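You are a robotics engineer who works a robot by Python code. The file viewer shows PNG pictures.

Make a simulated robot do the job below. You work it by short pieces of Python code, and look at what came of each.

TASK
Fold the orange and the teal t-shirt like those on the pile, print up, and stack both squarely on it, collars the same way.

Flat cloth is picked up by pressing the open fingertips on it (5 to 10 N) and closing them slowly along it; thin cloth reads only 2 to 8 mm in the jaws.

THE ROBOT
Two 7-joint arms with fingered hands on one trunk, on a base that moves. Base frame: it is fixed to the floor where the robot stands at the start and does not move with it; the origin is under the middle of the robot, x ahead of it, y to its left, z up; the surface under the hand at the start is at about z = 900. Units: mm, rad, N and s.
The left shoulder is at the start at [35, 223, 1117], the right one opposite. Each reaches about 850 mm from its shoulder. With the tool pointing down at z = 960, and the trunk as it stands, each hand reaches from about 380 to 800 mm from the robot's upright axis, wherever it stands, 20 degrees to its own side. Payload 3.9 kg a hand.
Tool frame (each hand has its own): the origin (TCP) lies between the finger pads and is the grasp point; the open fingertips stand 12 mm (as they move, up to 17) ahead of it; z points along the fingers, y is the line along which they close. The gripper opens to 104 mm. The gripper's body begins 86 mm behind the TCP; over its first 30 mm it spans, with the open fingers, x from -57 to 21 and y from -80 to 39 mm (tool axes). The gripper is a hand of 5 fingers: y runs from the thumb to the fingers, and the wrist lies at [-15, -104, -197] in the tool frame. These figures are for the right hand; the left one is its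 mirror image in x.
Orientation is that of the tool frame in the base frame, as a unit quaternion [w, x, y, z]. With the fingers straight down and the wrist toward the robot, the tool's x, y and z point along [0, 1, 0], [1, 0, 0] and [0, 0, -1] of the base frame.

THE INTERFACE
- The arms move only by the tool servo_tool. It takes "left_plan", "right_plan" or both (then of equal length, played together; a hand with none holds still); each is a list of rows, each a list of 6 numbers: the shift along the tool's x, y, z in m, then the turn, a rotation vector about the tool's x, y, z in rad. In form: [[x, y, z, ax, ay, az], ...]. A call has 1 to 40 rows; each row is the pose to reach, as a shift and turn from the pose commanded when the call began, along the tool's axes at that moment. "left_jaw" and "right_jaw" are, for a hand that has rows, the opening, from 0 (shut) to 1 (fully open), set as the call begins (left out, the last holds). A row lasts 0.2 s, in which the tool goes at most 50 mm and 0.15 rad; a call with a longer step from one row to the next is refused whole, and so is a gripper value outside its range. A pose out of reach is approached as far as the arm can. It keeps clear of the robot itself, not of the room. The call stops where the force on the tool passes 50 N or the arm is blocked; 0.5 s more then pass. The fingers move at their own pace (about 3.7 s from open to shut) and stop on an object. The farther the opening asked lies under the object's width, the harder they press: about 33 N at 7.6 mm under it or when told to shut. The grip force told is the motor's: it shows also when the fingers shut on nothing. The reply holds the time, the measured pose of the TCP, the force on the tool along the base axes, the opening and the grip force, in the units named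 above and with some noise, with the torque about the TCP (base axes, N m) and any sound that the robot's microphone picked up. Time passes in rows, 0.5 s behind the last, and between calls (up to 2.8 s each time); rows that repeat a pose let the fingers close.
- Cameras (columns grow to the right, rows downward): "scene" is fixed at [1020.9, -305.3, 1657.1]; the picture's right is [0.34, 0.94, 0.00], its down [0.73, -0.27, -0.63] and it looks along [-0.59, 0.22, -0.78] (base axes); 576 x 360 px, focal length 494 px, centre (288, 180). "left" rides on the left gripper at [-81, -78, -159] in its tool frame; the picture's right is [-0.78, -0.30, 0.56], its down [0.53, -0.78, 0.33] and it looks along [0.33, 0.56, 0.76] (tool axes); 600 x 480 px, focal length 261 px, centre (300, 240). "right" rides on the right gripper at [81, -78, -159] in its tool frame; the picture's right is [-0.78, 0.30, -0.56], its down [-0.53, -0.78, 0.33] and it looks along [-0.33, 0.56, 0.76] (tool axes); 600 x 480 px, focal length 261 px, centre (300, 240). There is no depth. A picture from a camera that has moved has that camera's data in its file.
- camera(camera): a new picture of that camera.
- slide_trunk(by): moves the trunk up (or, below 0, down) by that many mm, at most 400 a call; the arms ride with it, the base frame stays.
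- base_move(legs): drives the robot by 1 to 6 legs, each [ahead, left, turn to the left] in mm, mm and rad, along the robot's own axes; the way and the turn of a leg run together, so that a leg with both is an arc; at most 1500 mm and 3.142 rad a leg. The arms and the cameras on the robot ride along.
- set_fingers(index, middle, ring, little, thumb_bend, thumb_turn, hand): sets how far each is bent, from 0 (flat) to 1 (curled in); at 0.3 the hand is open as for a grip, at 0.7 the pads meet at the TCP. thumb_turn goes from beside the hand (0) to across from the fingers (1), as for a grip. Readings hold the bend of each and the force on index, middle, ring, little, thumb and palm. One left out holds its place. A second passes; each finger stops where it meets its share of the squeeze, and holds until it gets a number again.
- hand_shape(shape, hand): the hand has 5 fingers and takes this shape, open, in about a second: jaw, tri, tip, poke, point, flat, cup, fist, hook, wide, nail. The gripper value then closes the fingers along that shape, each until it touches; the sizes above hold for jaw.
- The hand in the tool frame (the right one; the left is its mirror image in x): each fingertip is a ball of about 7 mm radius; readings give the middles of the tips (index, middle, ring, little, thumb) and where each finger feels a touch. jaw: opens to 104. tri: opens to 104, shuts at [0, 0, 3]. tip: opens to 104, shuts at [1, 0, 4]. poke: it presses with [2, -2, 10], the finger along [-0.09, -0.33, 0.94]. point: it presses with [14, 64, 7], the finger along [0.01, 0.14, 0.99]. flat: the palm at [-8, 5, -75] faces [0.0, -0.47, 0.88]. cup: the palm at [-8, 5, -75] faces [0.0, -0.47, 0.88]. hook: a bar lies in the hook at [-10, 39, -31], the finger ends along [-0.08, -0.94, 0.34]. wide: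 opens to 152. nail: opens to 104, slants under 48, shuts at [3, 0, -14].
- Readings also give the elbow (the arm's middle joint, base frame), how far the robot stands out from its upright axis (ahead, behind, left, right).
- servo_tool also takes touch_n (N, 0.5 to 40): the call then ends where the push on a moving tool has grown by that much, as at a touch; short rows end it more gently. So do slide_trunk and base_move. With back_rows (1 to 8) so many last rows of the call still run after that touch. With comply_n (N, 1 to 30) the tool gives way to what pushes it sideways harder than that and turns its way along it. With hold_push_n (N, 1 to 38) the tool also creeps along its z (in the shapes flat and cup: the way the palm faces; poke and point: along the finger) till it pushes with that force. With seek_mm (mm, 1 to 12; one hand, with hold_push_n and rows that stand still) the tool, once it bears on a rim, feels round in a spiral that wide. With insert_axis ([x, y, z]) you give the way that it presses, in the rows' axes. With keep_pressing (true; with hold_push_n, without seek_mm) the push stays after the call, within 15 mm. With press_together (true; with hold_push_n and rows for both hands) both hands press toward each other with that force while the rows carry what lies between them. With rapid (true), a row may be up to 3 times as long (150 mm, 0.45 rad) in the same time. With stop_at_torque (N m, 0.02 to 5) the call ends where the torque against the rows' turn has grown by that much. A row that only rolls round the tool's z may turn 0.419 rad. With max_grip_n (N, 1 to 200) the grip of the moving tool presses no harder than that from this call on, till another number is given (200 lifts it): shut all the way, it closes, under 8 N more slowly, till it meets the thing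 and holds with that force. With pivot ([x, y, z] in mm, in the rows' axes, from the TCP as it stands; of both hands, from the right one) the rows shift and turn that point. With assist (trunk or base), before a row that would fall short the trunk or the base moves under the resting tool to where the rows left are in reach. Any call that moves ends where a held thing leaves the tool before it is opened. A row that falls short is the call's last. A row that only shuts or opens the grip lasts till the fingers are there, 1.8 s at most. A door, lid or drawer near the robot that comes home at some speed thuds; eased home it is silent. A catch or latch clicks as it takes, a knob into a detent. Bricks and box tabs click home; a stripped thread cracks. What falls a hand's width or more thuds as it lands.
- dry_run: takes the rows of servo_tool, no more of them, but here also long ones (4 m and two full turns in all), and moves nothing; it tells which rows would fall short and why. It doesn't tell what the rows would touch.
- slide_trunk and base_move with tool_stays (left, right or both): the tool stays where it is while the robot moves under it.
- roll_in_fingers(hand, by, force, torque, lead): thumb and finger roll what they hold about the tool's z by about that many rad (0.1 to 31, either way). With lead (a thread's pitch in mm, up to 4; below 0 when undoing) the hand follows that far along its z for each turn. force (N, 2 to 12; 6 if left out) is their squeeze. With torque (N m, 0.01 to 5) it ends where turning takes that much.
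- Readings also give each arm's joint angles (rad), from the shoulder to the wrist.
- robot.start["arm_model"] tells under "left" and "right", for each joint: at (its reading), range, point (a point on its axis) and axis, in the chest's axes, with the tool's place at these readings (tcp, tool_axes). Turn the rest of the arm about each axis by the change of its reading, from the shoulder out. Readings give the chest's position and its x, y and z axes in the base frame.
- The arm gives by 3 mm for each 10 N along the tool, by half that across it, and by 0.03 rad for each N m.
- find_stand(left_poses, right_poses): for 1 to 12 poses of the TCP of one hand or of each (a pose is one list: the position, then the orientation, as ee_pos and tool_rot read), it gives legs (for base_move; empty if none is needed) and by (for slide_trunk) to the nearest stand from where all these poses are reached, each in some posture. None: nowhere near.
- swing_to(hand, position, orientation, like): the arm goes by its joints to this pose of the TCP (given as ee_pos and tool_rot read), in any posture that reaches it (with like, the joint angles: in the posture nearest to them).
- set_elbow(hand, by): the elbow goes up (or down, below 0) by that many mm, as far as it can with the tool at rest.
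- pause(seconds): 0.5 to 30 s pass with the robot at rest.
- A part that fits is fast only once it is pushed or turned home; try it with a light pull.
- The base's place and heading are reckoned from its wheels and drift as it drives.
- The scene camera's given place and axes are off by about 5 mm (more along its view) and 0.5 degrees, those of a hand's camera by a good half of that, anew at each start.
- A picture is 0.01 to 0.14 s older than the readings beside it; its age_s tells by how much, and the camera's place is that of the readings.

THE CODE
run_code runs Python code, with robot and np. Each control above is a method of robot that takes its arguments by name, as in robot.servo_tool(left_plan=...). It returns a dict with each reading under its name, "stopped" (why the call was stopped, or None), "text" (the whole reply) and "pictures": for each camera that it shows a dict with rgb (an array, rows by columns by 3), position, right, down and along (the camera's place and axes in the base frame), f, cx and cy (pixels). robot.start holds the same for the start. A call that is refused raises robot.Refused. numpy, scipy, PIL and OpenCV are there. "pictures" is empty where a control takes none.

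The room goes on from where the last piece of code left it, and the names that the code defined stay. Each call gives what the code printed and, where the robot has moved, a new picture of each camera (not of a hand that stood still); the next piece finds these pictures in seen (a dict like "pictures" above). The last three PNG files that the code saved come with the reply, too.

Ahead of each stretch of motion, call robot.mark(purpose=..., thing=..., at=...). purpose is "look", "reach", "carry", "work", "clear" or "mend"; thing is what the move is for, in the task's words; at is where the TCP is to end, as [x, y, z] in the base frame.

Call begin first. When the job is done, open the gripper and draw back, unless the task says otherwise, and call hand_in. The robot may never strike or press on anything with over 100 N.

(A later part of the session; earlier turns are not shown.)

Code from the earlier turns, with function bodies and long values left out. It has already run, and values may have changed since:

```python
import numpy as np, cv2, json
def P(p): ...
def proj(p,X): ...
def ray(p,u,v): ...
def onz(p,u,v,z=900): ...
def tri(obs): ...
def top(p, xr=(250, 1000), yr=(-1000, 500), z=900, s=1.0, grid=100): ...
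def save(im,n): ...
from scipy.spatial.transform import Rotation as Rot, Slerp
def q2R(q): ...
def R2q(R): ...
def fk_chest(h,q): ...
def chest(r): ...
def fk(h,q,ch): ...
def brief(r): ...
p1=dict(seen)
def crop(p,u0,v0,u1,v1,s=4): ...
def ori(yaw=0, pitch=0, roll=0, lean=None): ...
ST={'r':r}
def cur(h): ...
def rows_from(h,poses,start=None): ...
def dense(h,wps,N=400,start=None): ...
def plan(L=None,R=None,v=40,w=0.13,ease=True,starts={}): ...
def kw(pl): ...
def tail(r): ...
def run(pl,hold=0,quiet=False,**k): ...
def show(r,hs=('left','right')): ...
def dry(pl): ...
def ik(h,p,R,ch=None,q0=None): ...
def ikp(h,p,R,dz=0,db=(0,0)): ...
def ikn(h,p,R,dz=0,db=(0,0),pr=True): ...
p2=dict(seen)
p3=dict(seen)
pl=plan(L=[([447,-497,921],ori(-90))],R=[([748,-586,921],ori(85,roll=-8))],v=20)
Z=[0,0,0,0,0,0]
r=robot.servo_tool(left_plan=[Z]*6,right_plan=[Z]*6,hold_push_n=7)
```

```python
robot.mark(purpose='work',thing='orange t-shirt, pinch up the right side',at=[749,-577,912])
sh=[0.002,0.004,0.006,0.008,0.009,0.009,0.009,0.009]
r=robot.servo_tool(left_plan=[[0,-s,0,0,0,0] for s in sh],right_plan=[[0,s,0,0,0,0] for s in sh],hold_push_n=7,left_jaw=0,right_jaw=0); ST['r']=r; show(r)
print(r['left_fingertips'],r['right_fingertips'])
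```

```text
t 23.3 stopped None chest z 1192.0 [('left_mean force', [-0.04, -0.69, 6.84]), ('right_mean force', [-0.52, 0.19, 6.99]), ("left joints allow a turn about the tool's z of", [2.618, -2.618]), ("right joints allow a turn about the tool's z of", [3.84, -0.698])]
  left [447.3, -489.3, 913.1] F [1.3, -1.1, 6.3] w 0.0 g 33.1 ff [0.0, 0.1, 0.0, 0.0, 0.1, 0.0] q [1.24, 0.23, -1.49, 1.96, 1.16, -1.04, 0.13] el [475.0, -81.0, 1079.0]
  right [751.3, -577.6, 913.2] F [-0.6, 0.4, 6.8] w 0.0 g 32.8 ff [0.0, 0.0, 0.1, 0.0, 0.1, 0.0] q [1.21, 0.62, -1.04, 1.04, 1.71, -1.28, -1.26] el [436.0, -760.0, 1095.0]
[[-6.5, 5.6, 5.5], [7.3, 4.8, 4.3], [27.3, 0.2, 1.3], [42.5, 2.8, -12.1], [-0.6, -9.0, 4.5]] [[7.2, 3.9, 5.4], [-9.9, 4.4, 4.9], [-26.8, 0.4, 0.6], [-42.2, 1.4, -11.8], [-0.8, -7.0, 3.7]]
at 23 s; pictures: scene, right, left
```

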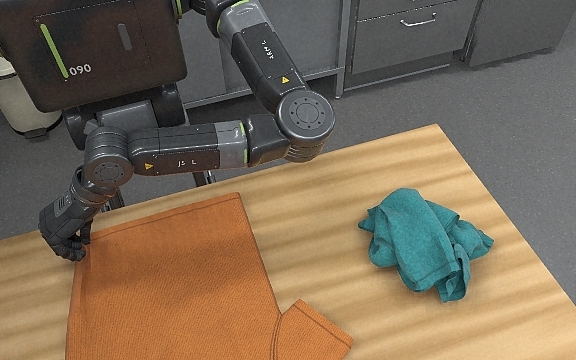

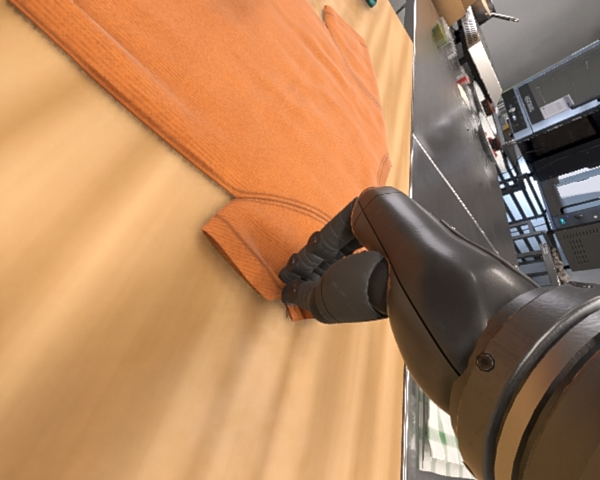

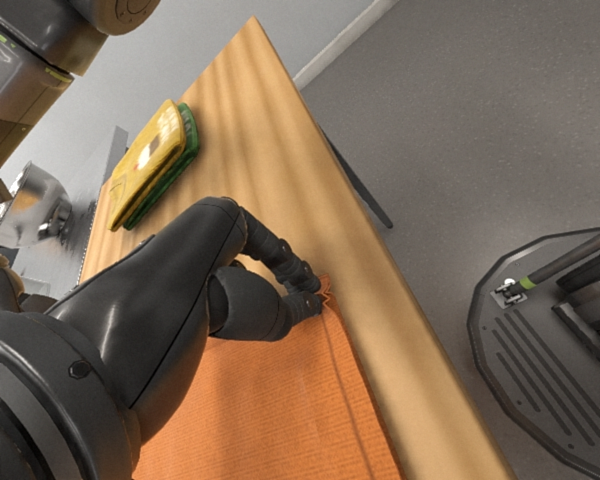

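```python
robot.mark(purpose='work',thing='orange t-shirt, fold the right side in',at=[755,-455,1020])
pl=plan(L=[([447,-472,933],ori(-90)),([448,-443,955],ori(-90,5))],R=[([752,-530,968],ori(87,-2,roll=-10)),([754,-450,1020],ori(90,-6,roll=-13))],v=25)
r=run(pl)
```

```text
t 25.6 stopped None chest z 1191.4 [("left joints allow a turn about the tool's z of", [3.316, -2.443]), ("right joints allow a turn about the tool's z of", [3.665, -0.873])]
  left [447.6, -441.6, 952.4] F [0.3, -0.3, 0.0] w 0.0 g 32.8 ff [0.0, 0.0, 0.0, 0.1, 0.0, 0.0] q [1.26, 0.42, -1.4, 2.12, 1.26, -1.03, 0.08] el [463.0, -22.0, 1092.0]
  right [753.3, -448.7, 1015.2] F [-0.2, 0.1, -0.4] w 0.0 g 32.9 ff [0.0, 0.0, 0.0, 0.0, 0.1, 0.0] q [1.43, 0.4, -1.12, 1.14, 1.57, -1.36, -0.98] el [481.0, -696.0, 1147.0]
at 26 s; pictures: scene, right, left
```

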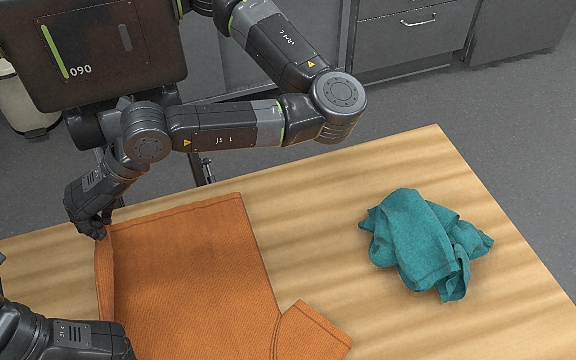

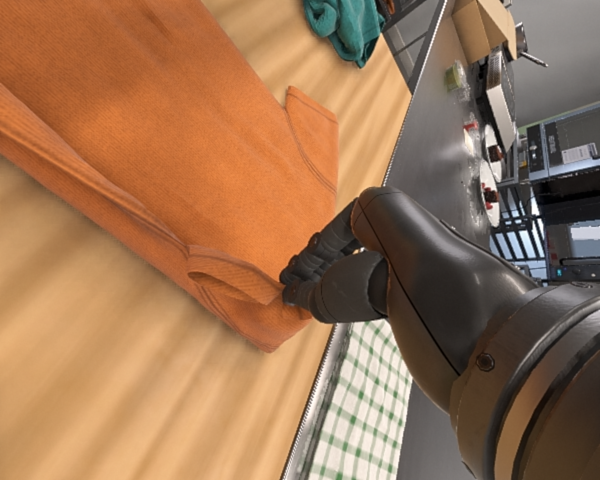

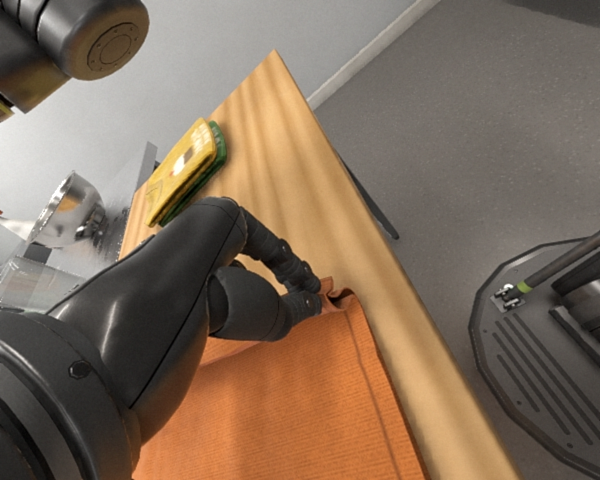

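```python
robot.mark(purpose='work',thing='orange t-shirt, fold the right side in',at=[757,-348,934])
pl=plan(L=[([448,-426,945],ori(-90,10)),([448,-412,930],ori(-90,15))],R=[([756,-388,985],ori(92,-14,roll=-15)),([757,-348,934],ori(94,-20,roll=-15))],v=25)
r=run(pl)
def tops(xr,yr,z=905,s=1.6,cams=('scene','right','left'),src=None,name='a.png',fresh=True):
    ims=[]
    for c in cams:
        p=src[c] if src else robot.camera(camera=c)['pictures'][c]
        ims.append(top(p,xr=xr,yr=yr,z=z,s=s,grid=50))
    save(np.hstack(ims),name)
tops((400,900),(-520,-180),z=908,s=1.5)
```

```text
t 28.3 stopped None chest z 1191.4 [("left joints allow a turn about the tool's z of", [3.316, -1.571]), ("right joints allow a turn about the tool's z of", [2.793, -0.349])]
  left [447.4, -412.7, 930.1] F [0.3, -0.1, 0.3] w 0.0 g 33.2 ff [0.0, 0.0, 0.0, 0.0, 0.0, 0.0] q [1.1, 0.62, -1.38, 2.18, 1.26, -0.81, -0.11] el [418.0, 36.0, 1062.0]
  right [757.5, -348.0, 933.4] F [-0.5, 0.1, -0.2] w 0.0 g 33.3 ff [0.1, 0.1, 0.0, 0.0, 0.0, 0.0] q [1.4, 0.07, -1.29, 0.92, 1.34, -1.29, -0.96] el [498.0, -588.0, 1133.0]
at 28 s; pictures: scene, right, left, a.png
```

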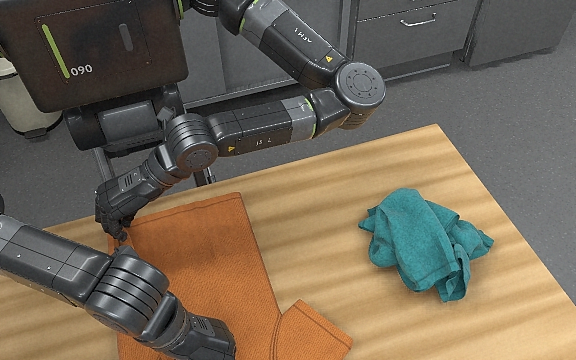

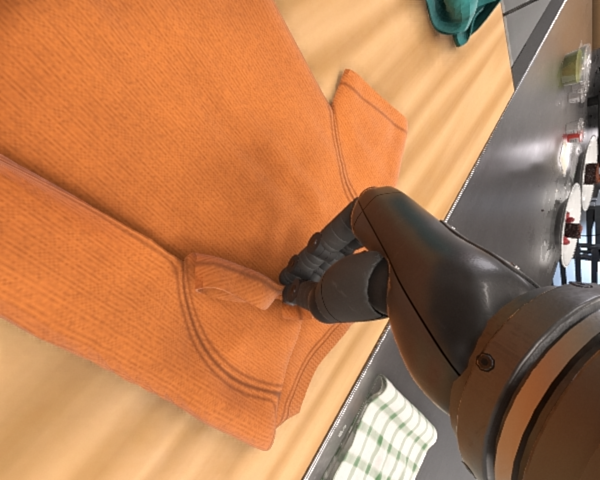

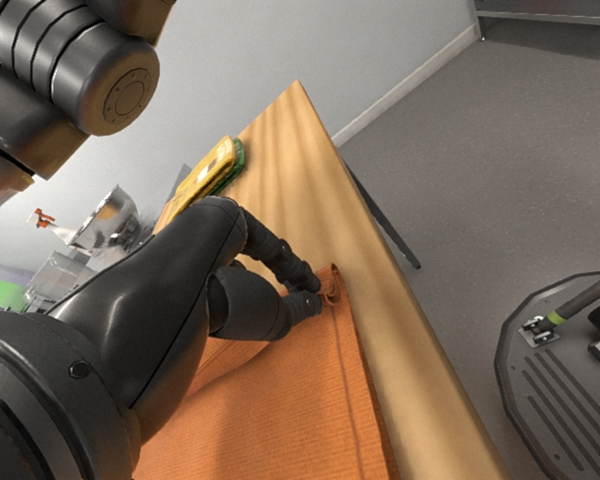

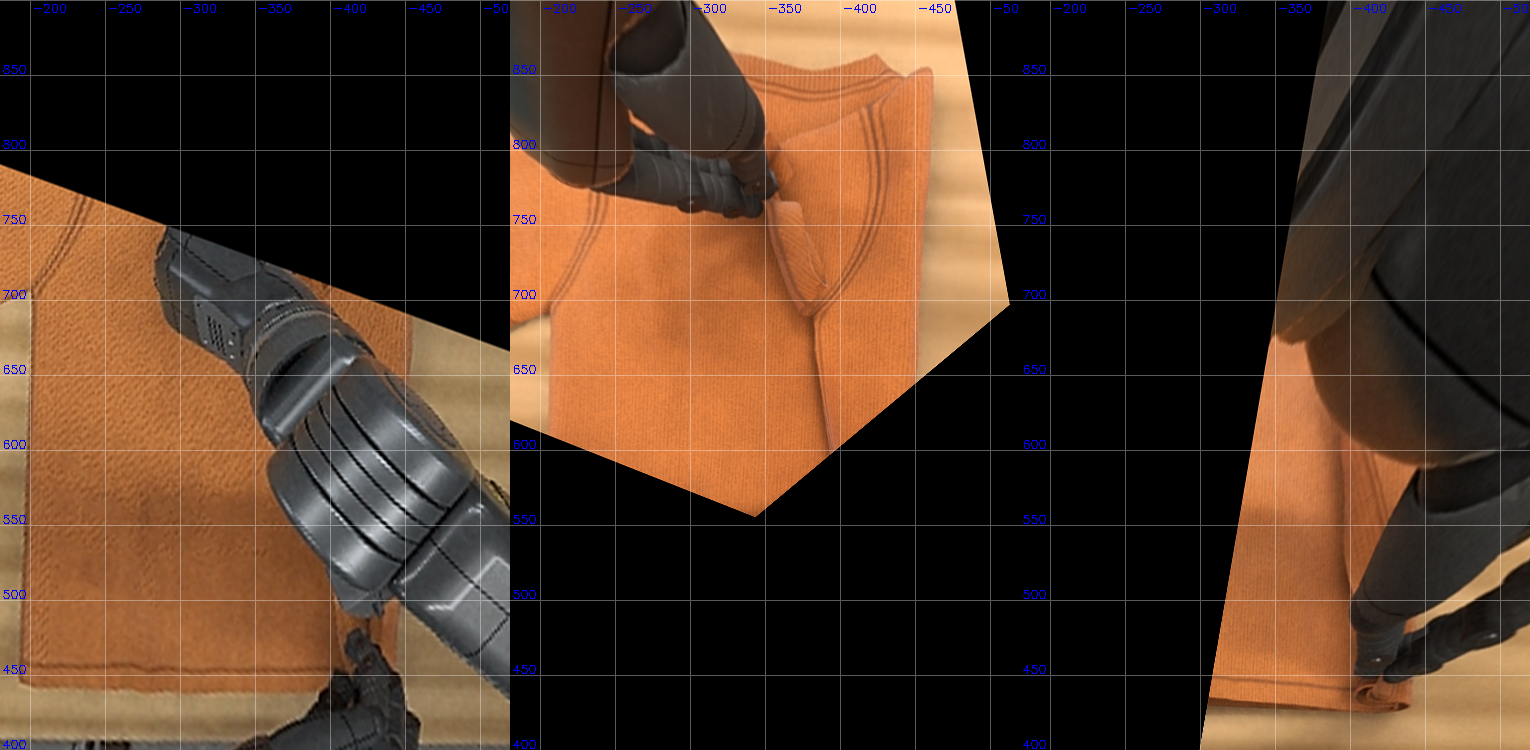

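```python
robot.mark(purpose='clear',thing='orange t-shirt, right side',at=[750,-290,990])
pl=plan(L=[([448,-397,931],ori(-90,12)),([448,-368,932],ori(-90,8)),([448,-352,965],ori(-90,4))],R=[([757,-333,933],ori(94,-17,roll=-15)),([757,-303,933],ori(94,-12,roll=-17)),([752,-290,966],ori(90,-8,roll=-18))],v=7)
print(len(pl['left']))
r=run(pl,left_jaw=0.25,right_jaw=0.25)
tops((400,900),(-520,-180),z=908,s=1.5)
```

```text
14
t 31.4 stopped None chest z 1191.2 [("left joints allow a turn about the tool's z of", [3.316, -2.443]), ("right joints allow a turn about the tool's z of", [2.618, -0.524])]
  left [447.9, -351.6, 964.2] F [-0.1, -0.1, 0.1] w 27.2 g 0.0 ff [0.1, 0.1, 0.0, 0.1, 0.0, 0.0] q [1.26, 0.72, -1.34, 2.26, 1.44, -1.02, -0.09] el [418.0, 63.0, 1108.0]
  right [751.8, -290.1, 966.1] F [-0.3, 0.1, -0.3] w 27.9 g 0.1 ff [0.0, 0.0, 0.1, 0.0, 0.0, 0.0] q [1.4, 0.07, -1.23, 1.0, 1.36, -1.17, -0.84] el [498.0, -586.0, 1132.0]
at 31 s; pictures: scene, right, left, a.png
```

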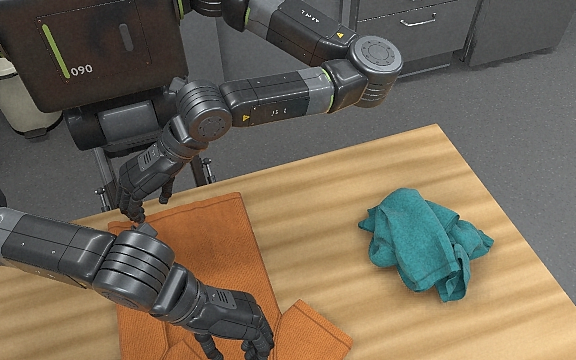

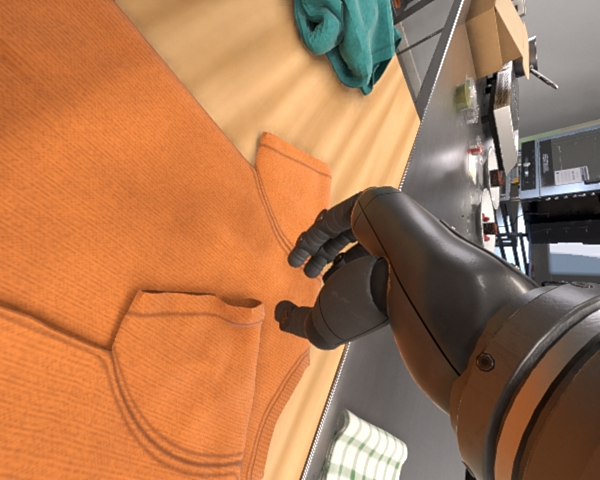

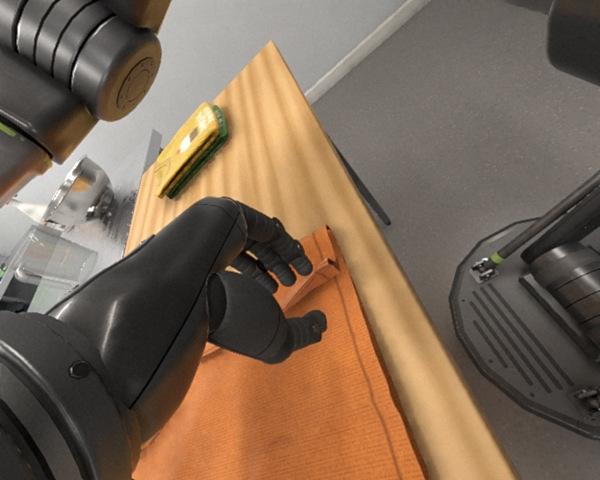

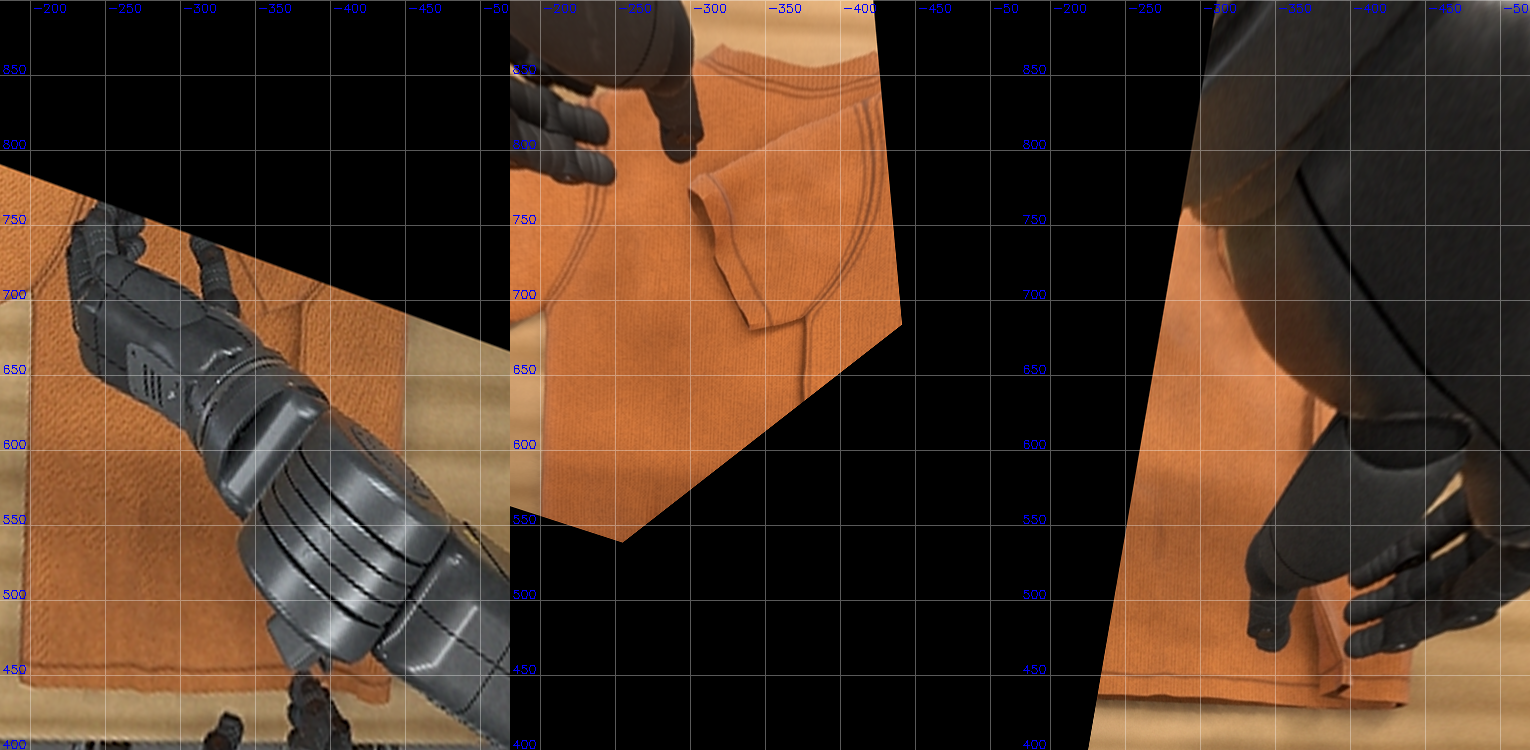

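```python
def cam(c): return robot.camera(camera=c)['pictures'][c]
p4={c:cam(c) for c in('scene','right','left')}
save(np.hstack([crop(p4['left'],240,200,400,360,5),crop(p4['scene'],80,170,240,330,5)]),'a.png')
show(ST['r'])
```

```text
t 31.4 stopped None chest z 1191.2 [("left joints allow a turn about the tool's z of", [3.316, -2.443]), ("right joints allow a turn about the tool's z of", [2.618, -0.524])]
  left [447.9, -351.6, 964.2] F [-0.1, -0.1, 0.1] w 27.2 g 0.0 ff [0.1, 0.1, 0.0, 0.1, 0.0, 0.0] q [1.26, 0.72, -1.34, 2.26, 1.44, -1.02, -0.09] el [418.0, 63.0, 1108.0]
  right [751.8, -290.1, 966.1] F [-0.3, 0.1, -0.3] w 27.9 g 0.1 ff [0.0, 0.0, 0.1, 0.0, 0.0, 0.0] q [1.4, 0.07, -1.23, 1.0, 1.36, -1.17, -0.84] el [498.0, -586.0, 1132.0]
at 31 s; pictures: a.png
```

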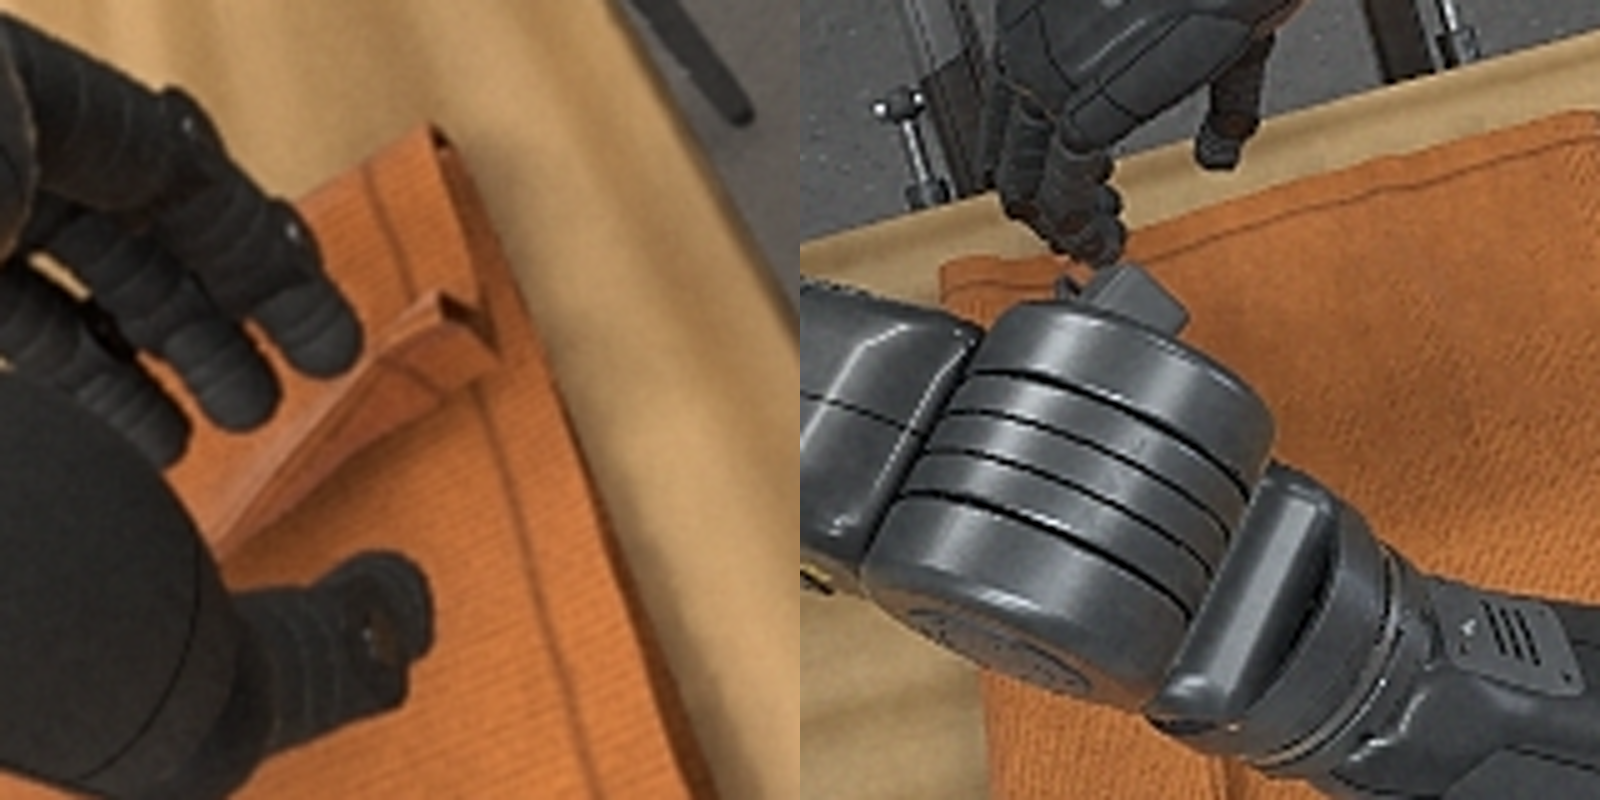

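```python
print(onz(p4['right'],331,177,905).round(),onz(p4['right'],264,132,905).round(), onz(p2['left'],322,280,905).round())
robot.mark(purpose='reach',thing='orange t-shirt, left sleeve and hem corner',at=[760,-150,950])
pl=plan(L=[([560,-215,990],ori(-88,0,roll=3)),([757,-152,955],ori(-85,roll=8))],R=[([620,-425,985],ori(90,-2,roll=-8)),([458,-415,950],ori(90,0))],v=40)
dry(pl)
r=run(pl)
```

```text
[ 781. -119.  905.] [ 682. -163.  905.] [ 819. -252.  905.]
every row is in reach
left fingertips at the last pose, as now bent (base frame): [[754.0, -173.0, 951.0], [771.0, -171.0, 953.0], [786.0, -171.0, 959.0], [800.0, -171.0, 973.0], [756.0, -131.0, 952.0]]
right fingertips at the last pose, as now bent (base frame): [[452.0, -393.0, 945.0], [469.0, -394.0, 945.0], [486.0, -394.0, 949.0], [500.0, -392.0, 961.0], [458.0, -435.0, 946.0]]
t 34.3 stopped None chest z 1191.4 [("left joints allow a turn about the tool's z of", [0.698, -3.84]), ("right joints allow a turn about the tool's z of", [0.873, -3.316])]
  left [757.3, -152.7, 955.2] F [-0.1, 0.0, 0.1] w 27.2 g 0.1 ff [0.0, 0.1, 0.1, 0.1, 0.1, 0.0] q [1.36, 0.61, -1.19, 1.02, 1.82, -1.29, -1.24] el [444.0, 36.0, 1131.0]
  right [457.1, -414.7, 948.7] F [-0.3, 0.0, -0.6] w 27.9 g 0.0 ff [0.0, 0.1, 0.1, 0.0, 0.0, 0.0] q [1.1, 0.8, -1.17, 2.27, 1.44, -1.17, -0.2] el [393.0, -805.0, 1081.0]
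at 34 s; pictures: scene, right, left
```

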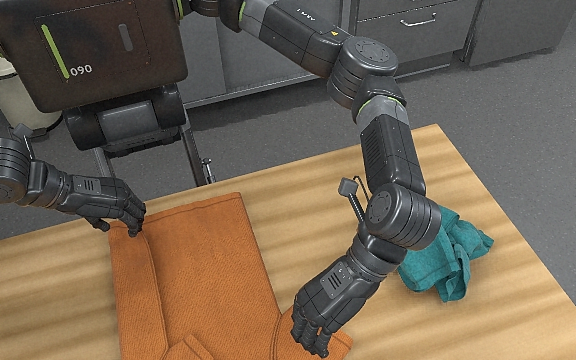

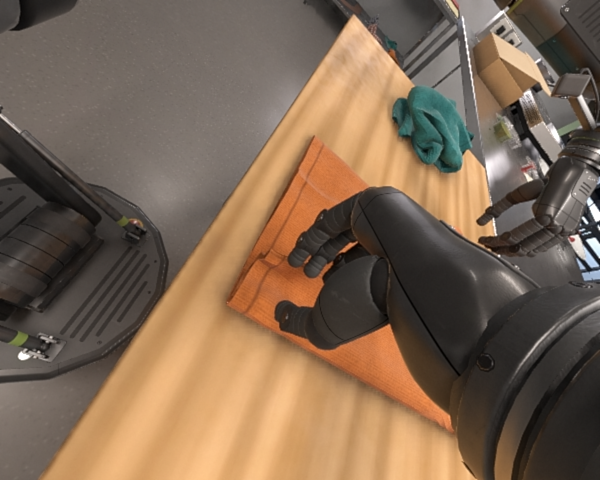

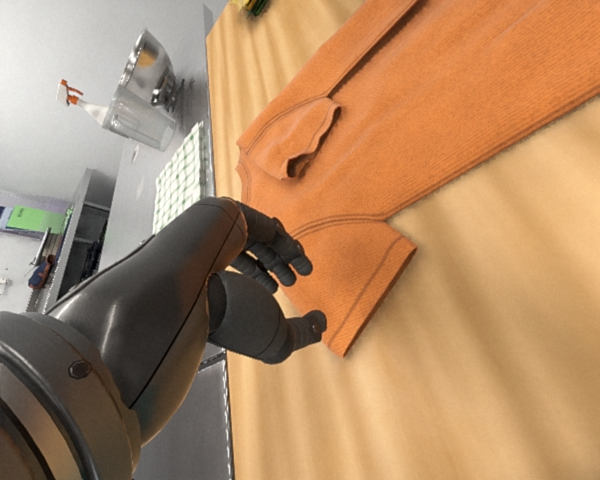

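```python
p5=dict(seen)
print('tip',onz(p5['left'],343,357,904).round(),'low',onz(p5['left'],417,248,904).round(),'hemL',onz(p5['right'],315,135,904).round(),'fold',onz(p5['right'],227,304,904).round())
robot.mark(purpose='work',thing='orange t-shirt, smooth the folded hem corner',at=[450,-345,923])
pl=plan(R=[([451,-422,926],ori(90)),([450,-385,923],ori(90)),([450,-345,923],ori(90))],v=18)
r=run(pl,quiet=True)
robot.mark(purpose='reach',thing='orange t-shirt, left sleeve and hem corner',at=[452,-216,925])
pl=plan(R=[([451,-290,945],ori(90)),([453,-216,932],ori(90))],L=[([763,-149,945],ori(-85,roll=8)),([767,-147,932],ori(-85,roll=8))],v=35)
r=run(pl)
```

```text
tip [ 776. -107.  904.] low [ 684. -159.  904.] hemL [ 434. -190.  904.] fold [ 427. -435.  904.]
t 37.8 stopped None chest z 1191.1 [("left joints allow a turn about the tool's z of", [0.524, -3.665]), ("right joints allow a turn about the tool's z of", [2.269, -2.269])]
  left [767.7, -146.9, 932.6] F [-0.1, 0.1, 0.4] w 27.2 g 0.1 ff [0.0, 0.0, 0.0, 0.0, 0.0, 0.0] q [1.33, 0.57, -1.18, 0.93, 1.82, -1.28, -1.31] el [449.0, 25.0, 1122.0]
  right [452.4, -215.6, 931.6] F [0.3, 0.4, -0.4] w 27.9 g 0.1 ff [0.0, 0.1, 0.0, 0.0, 0.0, 0.0] q [1.15, 0.15, -1.34, 1.91, 1.13, -1.21, 0.08] el [472.0, -614.0, 1053.0]
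at 38 s; pictures: scene, right, left
```

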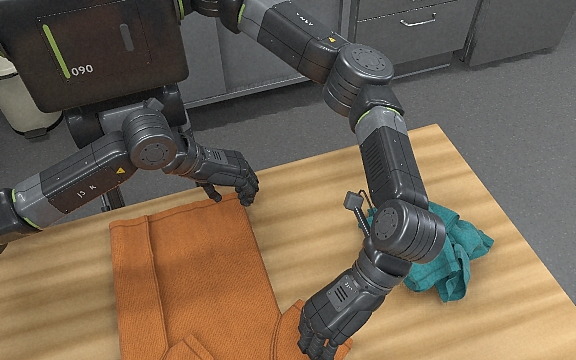

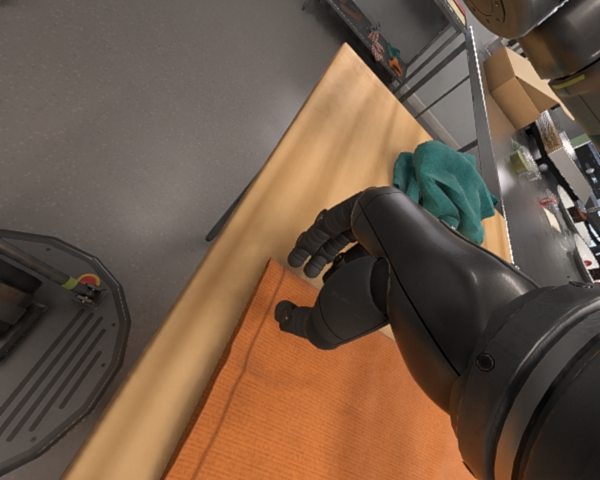

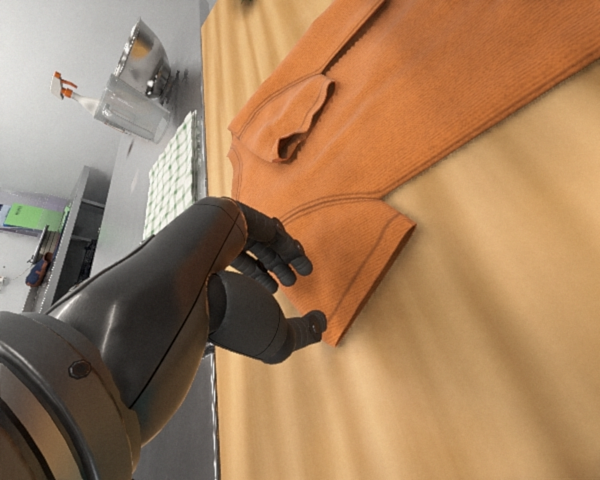

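```python
def pinch(hs,shift={},n=7,rows=5):
    r=robot.servo_tool(**{h+'_plan':[Z]*rows for h in hs},hold_push_n=n); ST['r']=r; show(r,hs)
    fr=[0.22,0.45,0.67,0.9,1,1,1]
    r=robot.servo_tool(**{h+'_plan':[[0,f*shift.get(h,0)/1000,0,0,0,0] for f in fr] for h in hs},**{h+'_jaw':0 for h in hs},hold_push_n=n); ST['r']=r; show(r,hs)
    return r
robot.mark(purpose='work',thing='orange t-shirt, pinch up the left side',at=[770,-156,912])
r=run(plan(R=[([452,-216,920],ori(90))],L=[([768,-146,920],ori(-85,roll=8))],v=15),quiet=True)
pinch(('left','right'),dict(left=9,right=-9))
robot.mark(purpose='work',thing='orange t-shirt, fold the left side in',at=[762,-388,940])
pl=plan(R=[([451,-240,932],ori(90)),([450,-265,952],ori(90,5)),([449,-278,945],ori(90,10)),([449,-288,932],ori(90,15))],
        L=[([768,-205,972],ori(-87,-2,roll=10)),([766,-285,1025],ori(-90,-6,roll=13)),([763,-348,992],ori(-92,-14,roll=16)),([761,-388,942],ori(-94,-20,roll=17))],v=25)
r=run(pl)
tops((400,900),(-520,-180),z=908,s=1.5)
```

```text
t 40.0 stopped None chest z 1190.8 [('left_mean force', [-0.53, 0.04, 3.74]), ('right_mean force', [-0.04, -0.02, 3.04]), ("left joints allow a turn about the tool's z of", [0.349, -3.665]), ("right joints allow a turn about the tool's z of", [1.396, -2.269])]
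  left [769.1, -147.2, 912.5] F [-0.3, 0.1, 8.4] w 25.3 g 0.1 ff [0.1, 0.0, 0.0, 0.0, 0.0, 0.0] q [1.32, 0.55, -1.22, 0.87, 1.85, -1.25, -1.36] el [451.0, 18.0, 1117.0]
  right [451.6, -215.0, 911.2] F [-0.1, 1.0, 4.9] w 21.5 g 3.1 ff [0.1, 0.0, 0.1, 0.0, 0.0, 0.0] q [1.11, 0.16, -1.36, 1.9, 1.1, -1.17, 0.06] el [466.0, -617.0, 1040.0]
t 41.9 stopped None chest z 1190.8 [('left_mean force', [-0.03, 0.01, 6.73]), ('right_mean force', [-0.97, 0.63, 8.41]), ("left joints allow a turn about the tool's z of", [0.349, -3.665]), ("right joints allow a turn about the tool's z of", [1.396, -2.443])]
  left [770.3, -154.9, 912.7] F [0.8, 0.6, 6.4] w 0.0 g 33.2 ff [0.1, 0.0, 0.0, 0.0, 0.1, 0.0] q [1.32, 0.54, -1.22, 0.88, 1.84, -1.24, -1.34] el [453.0, 15.0, 1117.0]
  right [451.2, -223.8, 911.9] F [-0.3, 0.3, 7.8] w 3.6 g 33.4 ff [0.1, 0.0, 0.1, 0.0, 0.0, 0.0] q [1.1, 0.19, -1.36, 1.92, 1.1, -1.17, 0.05] el [464.0, -627.0, 1040.0]
t 46.4 stopped None chest z 1191.8 [("left joints allow a turn about the tool's z of", [0.349, -2.618]), ("right joints allow a turn about the tool's z of", [1.571, -3.316])]
  left [759.6, -388.0, 936.7] F [-0.2, 0.2, 0.5] w 0.0 g 32.8 ff [0.0, 0.0, 0.0, 0.0, 0.0, 0.1] q [1.49, 0.04, -1.47, 0.89, 1.48, -1.19, -0.97] el [499.0, -143.0, 1157.0]
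  right [449.0, -289.6, 928.1] F [0.0, -0.6, -0.1] w 1.3 g 32.9 ff [0.1, 0.0, 0.0, 0.0, 0.1, 0.0] q [0.96, 0.52, -1.23, 2.15, 1.18, -0.96, -0.11] el [416.0, -729.0, 1020.0]
at 47 s; pictures: scene, right, left, a.png
```

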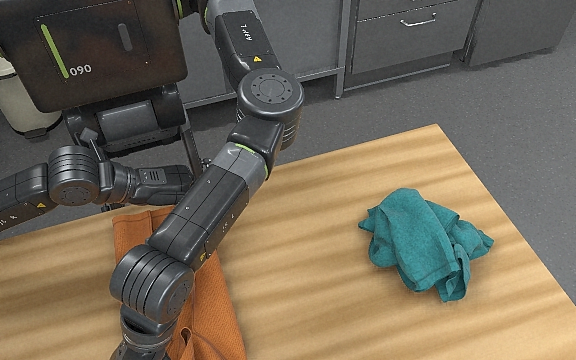

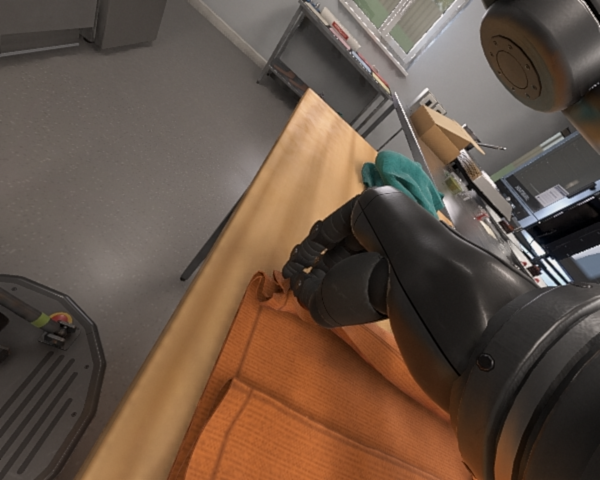

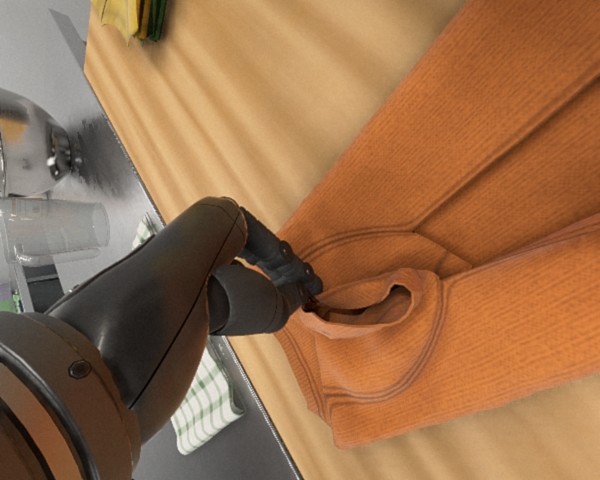

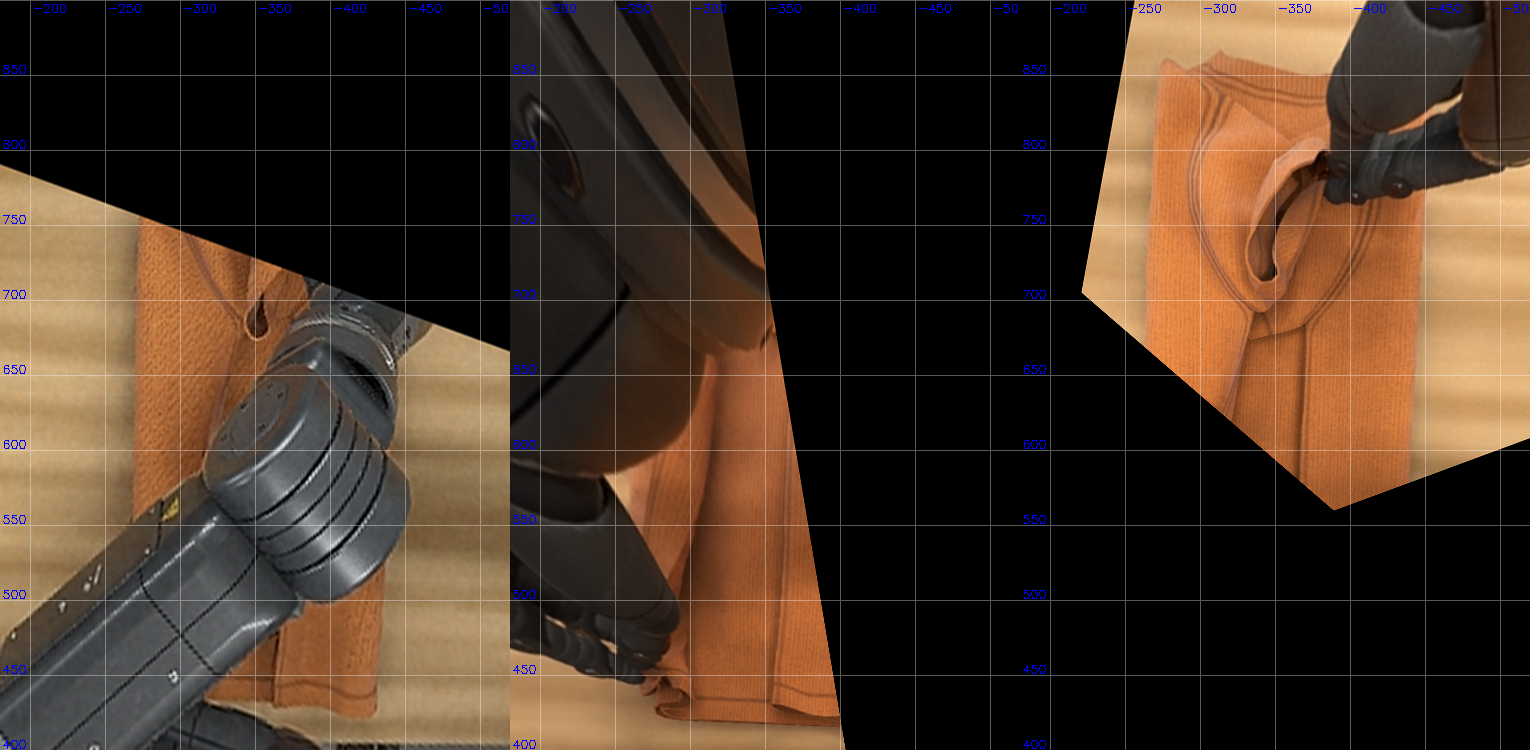

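```python
robot.mark(purpose='clear',thing='orange t-shirt, left side',at=[755,-445,975])
pl=plan(R=[([449,-303,929],ori(90,10)),([449,-345,925],ori(90,3)),([452,-372,962],ori(90,0))],L=[([760,-402,937],ori(-94,-17,roll=18)),([760,-436,936],ori(-93,-12,roll=21)),([752,-448,972],ori(-88,-8,roll=23))],v=8)
dry(pl)
r=run(pl,left_jaw=0.25,right_jaw=0.25)
tops((400,900),(-520,-180),z=908,s=1.5)
```

```text
every row is in reach
left fingertips at the last pose, as now bent (base frame): [[747.0, -450.0, 965.0], [763.0, -451.0, 973.0], [777.0, -448.0, 982.0], [786.0, -453.0, 1000.0], [753.0, -452.0, 972.0]]
right fingertips at the last pose, as now bent (base frame): [[446.0, -364.0, 958.0], [466.0, -363.0, 958.0], [480.0, -369.0, 962.0], [495.0, -367.0, 974.0], [453.0, -369.0, 964.0]]
t 50.1 stopped None chest z 1191.0 [("left joints allow a turn about the tool's z of", [0.524, -2.269]), ("right joints allow a turn about the tool's z of", [2.443, -3.316])]
  left [752.4, -448.0, 972.0] F [0.0, 0.1, 0.3] w 25.6 g 0.1 ff [0.1, 0.1, 0.1, 0.1, 0.0, 0.1] q [1.5, 0.08, -1.44, 1.07, 1.42, -1.0, -0.71] el [499.0, -132.0, 1159.0]
  right [451.9, -371.9, 962.0] F [0.0, -0.2, -0.4] w 26.4 g 0.0 ff [0.0, 0.0, 0.0, 0.1, 0.0, 0.0] q [1.13, 0.64, -1.18, 2.24, 1.38, -1.22, -0.07] el [424.0, -766.0, 1074.0]
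at 50 s; pictures: scene, right, left, a.png
```

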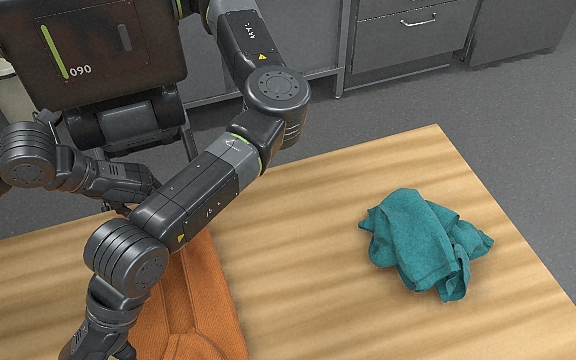

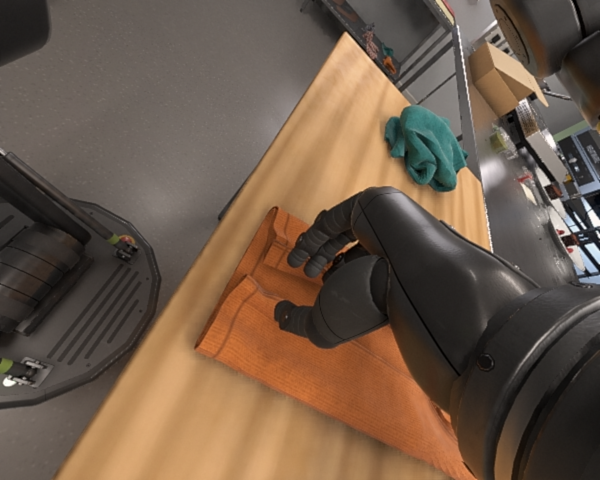

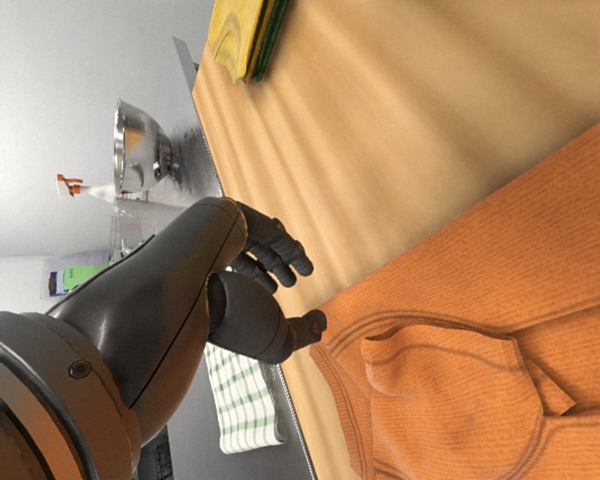

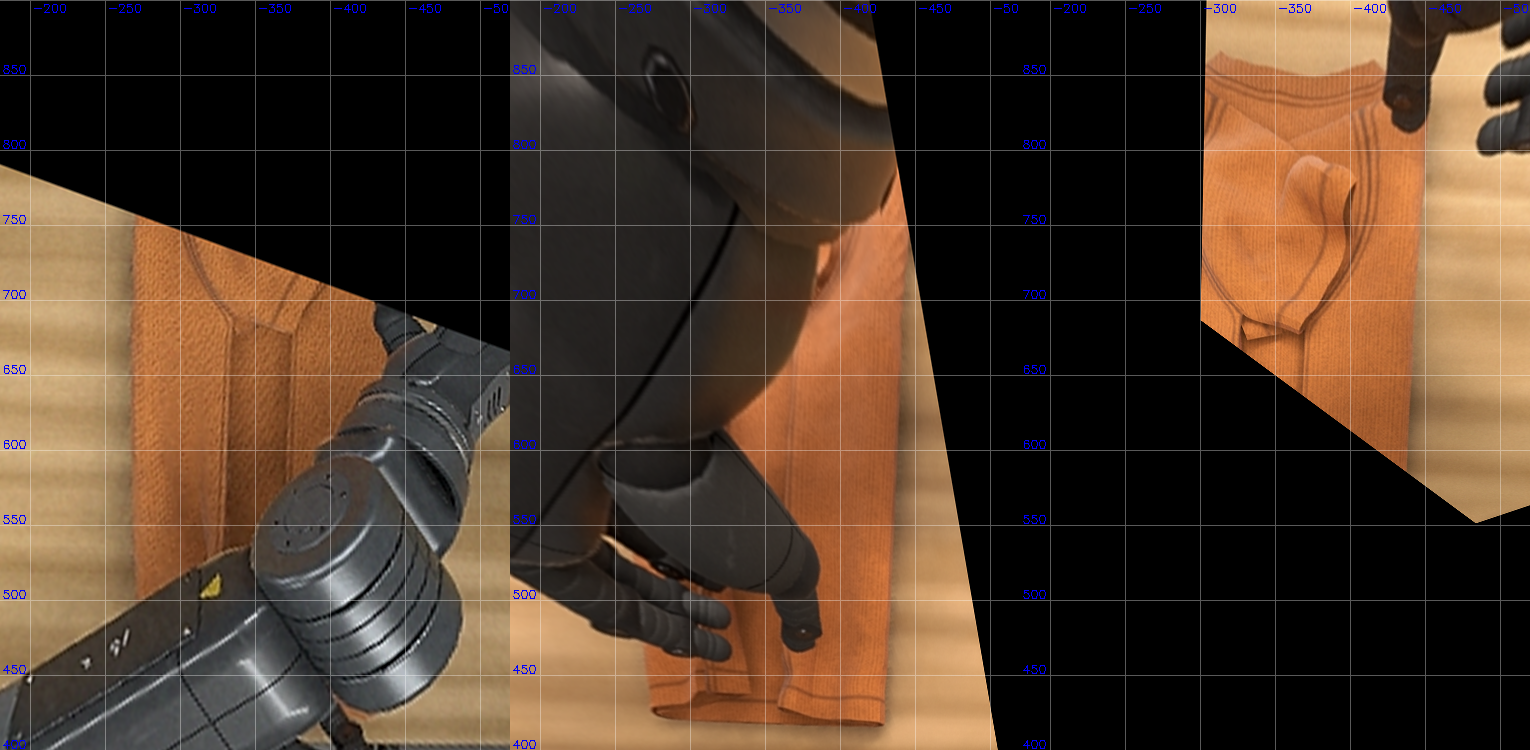

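```python
print(ori(20,roll=8).round(2), ori(-20,roll=-8).round(2))
def campos(h,p,R): return np.array(p)+R@np.array([81 if h=='right' else -81,-78,-159])
RRs=ori(20,0,8); RLs=ori(-20,0,-8)
print(campos('right',[816,-433,915],RRs),campos('left',[818,-296,915],RLs))
ikn('right',[816,-433,915],RRs); ikn('left',[818,-296,915],RLs)
for db in(-150,-200):
  for pt in(35,50):
    RRe=Rot.from_euler('y',-pt,degrees=True).as_matrix()@RRs
    ikn('right',[476,-421,935],RRe,0,(db,0)); ikn('right',[420,-421,940],RRe,0,(db,0))
  ikn('right',[610,-358,920],ori(0),0,(db,0))
for db in((45,-200),(45,-280),(80,-250)):
    print(db)
    ikn('right',[795,-815,1130],ori(184,-45),0,db); ikn('right',[610,-830,960],ori(184,-15),0,db); ikn('right',[610,-830,960],ori(184,-30),0,db)
```

```text
[[-0.34  0.94 -0.05]
 [ 0.93  0.34  0.13]
 [ 0.14  0.   -0.99]] [[ 0.34  0.94 -0.05]
 [ 0.93 -0.34 -0.13]
 [-0.14  0.   -0.99]]
[ 722.83835443 -405.09722566 1083.72564411] [ 724.83835443 -323.90277434 1083.72564411]
right [816, -433, 915] err 0.0 margin 0.76 [ 1.34  0.36 -1.33  1.04  1.19 -0.92  0.39] el [ 481. -678. 1114.] wr [ 732. -508. 1108.]
left [818, -296, 915] err 0.0 margin 0.72 [ 1.34  0.31 -1.33  1.    1.19 -0.92  0.38] el [ 482.  -54. 1115.] wr [ 734. -221. 1108.]
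right [476, -421, 935] err 0.0 margin 0.30 [ 0.81  0.73 -1.24  2.21 -0.11 -1.11  1.13] el [ 214. -786. 1013.] wr [ 297. -497. 1045.]
right [420, -421, 940] err 0.0 margin 0.13 [ 0.71  0.74 -1.24  2.38 -0.2  -1.24  1.11] el [ 193. -791.  998.] wr [ 241. -497. 1050.]
right [476, -421, 935] err 0.0 margin 0.33 [ 0.6   0.71 -1.19  2.18 -0.58 -0.99  1.19] el [ 174. -782.  974.] wr [ 274. -497.  995.]
right [420, -421, 940] err 0.0 margin 0.18 [ 0.48  0.73 -1.21  2.34 -0.67 -1.08  1.15] el [ 146. -789.  963.] wr [ 218. -497. 1000.]
right [610, -358, 920] err 0.0 margin 0.61 [ 1.44  0.21 -1.56  1.28  0.83 -1.23  1.21] el [ 347. -630. 1139.] wr [ 505. -373. 1117.]
right [476, -421, 935] err 0.0 margin 0.47 [ 0.89  0.69 -1.23  2.05 -0.04 -1.    1.1 ] el [ 182. -776. 1022.] wr [ 297. -497. 1045.]
right [420, -421, 940] err 0.0 margin 0.28 [ 0.82  0.73 -1.24  2.24 -0.11 -1.14  1.13] el [ 164. -788. 1015.] wr [ 241. -497. 1050.]
right [476, -421, 935] err 0.0 margin 0.48 [ 0.67  0.66 -1.15  2.03 -0.51 -0.88  1.19] el [ 145. -770.  980.] wr [ 274. -497.  995.]
right [420, -421, 940] err 0.0 margin 0.31 [ 0.59  0.71 -1.19  2.21 -0.57 -1.    1.18] el [ 123. -783.  974.] wr [ 218. -497. 1000.]
right [610, -358, 920] err 0.0 margin 0.50 [ 1.43  0.1  -1.51  0.98  0.87 -1.13  1.03] el [ 300. -595. 1138.] wr [ 505. -373. 1117.]
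(45, -200)
right [795, -815, 1130] err 81.5 margin 0.00 [ 1.9   0.07 -2.57  0.03  2.58 -1.86  3.  ] el [ 539. -794. 1272.] wr [ 825. -818. 1370.]
right [610, -830, 960] err 133.4 margin 0.00 [ 2.03  0.59 -2.57  1.22  2.48 -1.56  3.  ] el [ 482. -955. 1293.] wr [ 749. -896. 1161.]
right [610, -830, 960] err 150.5 margin 0.00 [ 2.14  0.78 -2.57  1.45  2.39 -1.28  3.  ] el [  437. -1005.  1301.] wr [ 697. -927. 1166.]
(45, -280)
right [795, -815, 1130] err 93.3 margin 0.00 [ 1.9  -0.04 -2.57  0.03  2.61 -1.86  3.  ] el [ 538. -838. 1272.] wr [ 825. -830. 1369.]
right [610, -830, 960] err 157.3 margin 0.00 [ 2.01  0.42 -2.57  1.21  2.62 -1.51  3.  ] el [ 506. -987. 1297.] wr [ 760. -901. 1156.]
right [610, -830, 960] err 173.1 margin 0.00 [ 2.11  0.59 -2.57  1.46  2.56 -1.19  3.  ] el [  473. -1037.  1312.] wr [ 712. -930. 1160.]
(80, -250)
right [795, -815, 1130] err 117.2 margin 0.00 [ 2.27  0.34 -2.57  0.93  2.63 -1.45  3.  ] el [ 512. -932. 1371.] wr [ 810. -877. 1361.]
right [610, -830, 960] err 165.0 margin 0.00 [ 2.06  0.57 -2.57  1.35  2.54 -1.48  3.  ] el [ 517. -999. 1301.] wr [ 766. -910. 1152.]
right [610, -830, 960] err 180.6 margin 0.00 [ 2.15  0.75 -2.57  1.56  2.46 -1.21  3.  ] el [  477. -1048.  1305.] wr [ 718. -941. 1156.]
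at 50 s; pictures: none, as the robot has not moved
```

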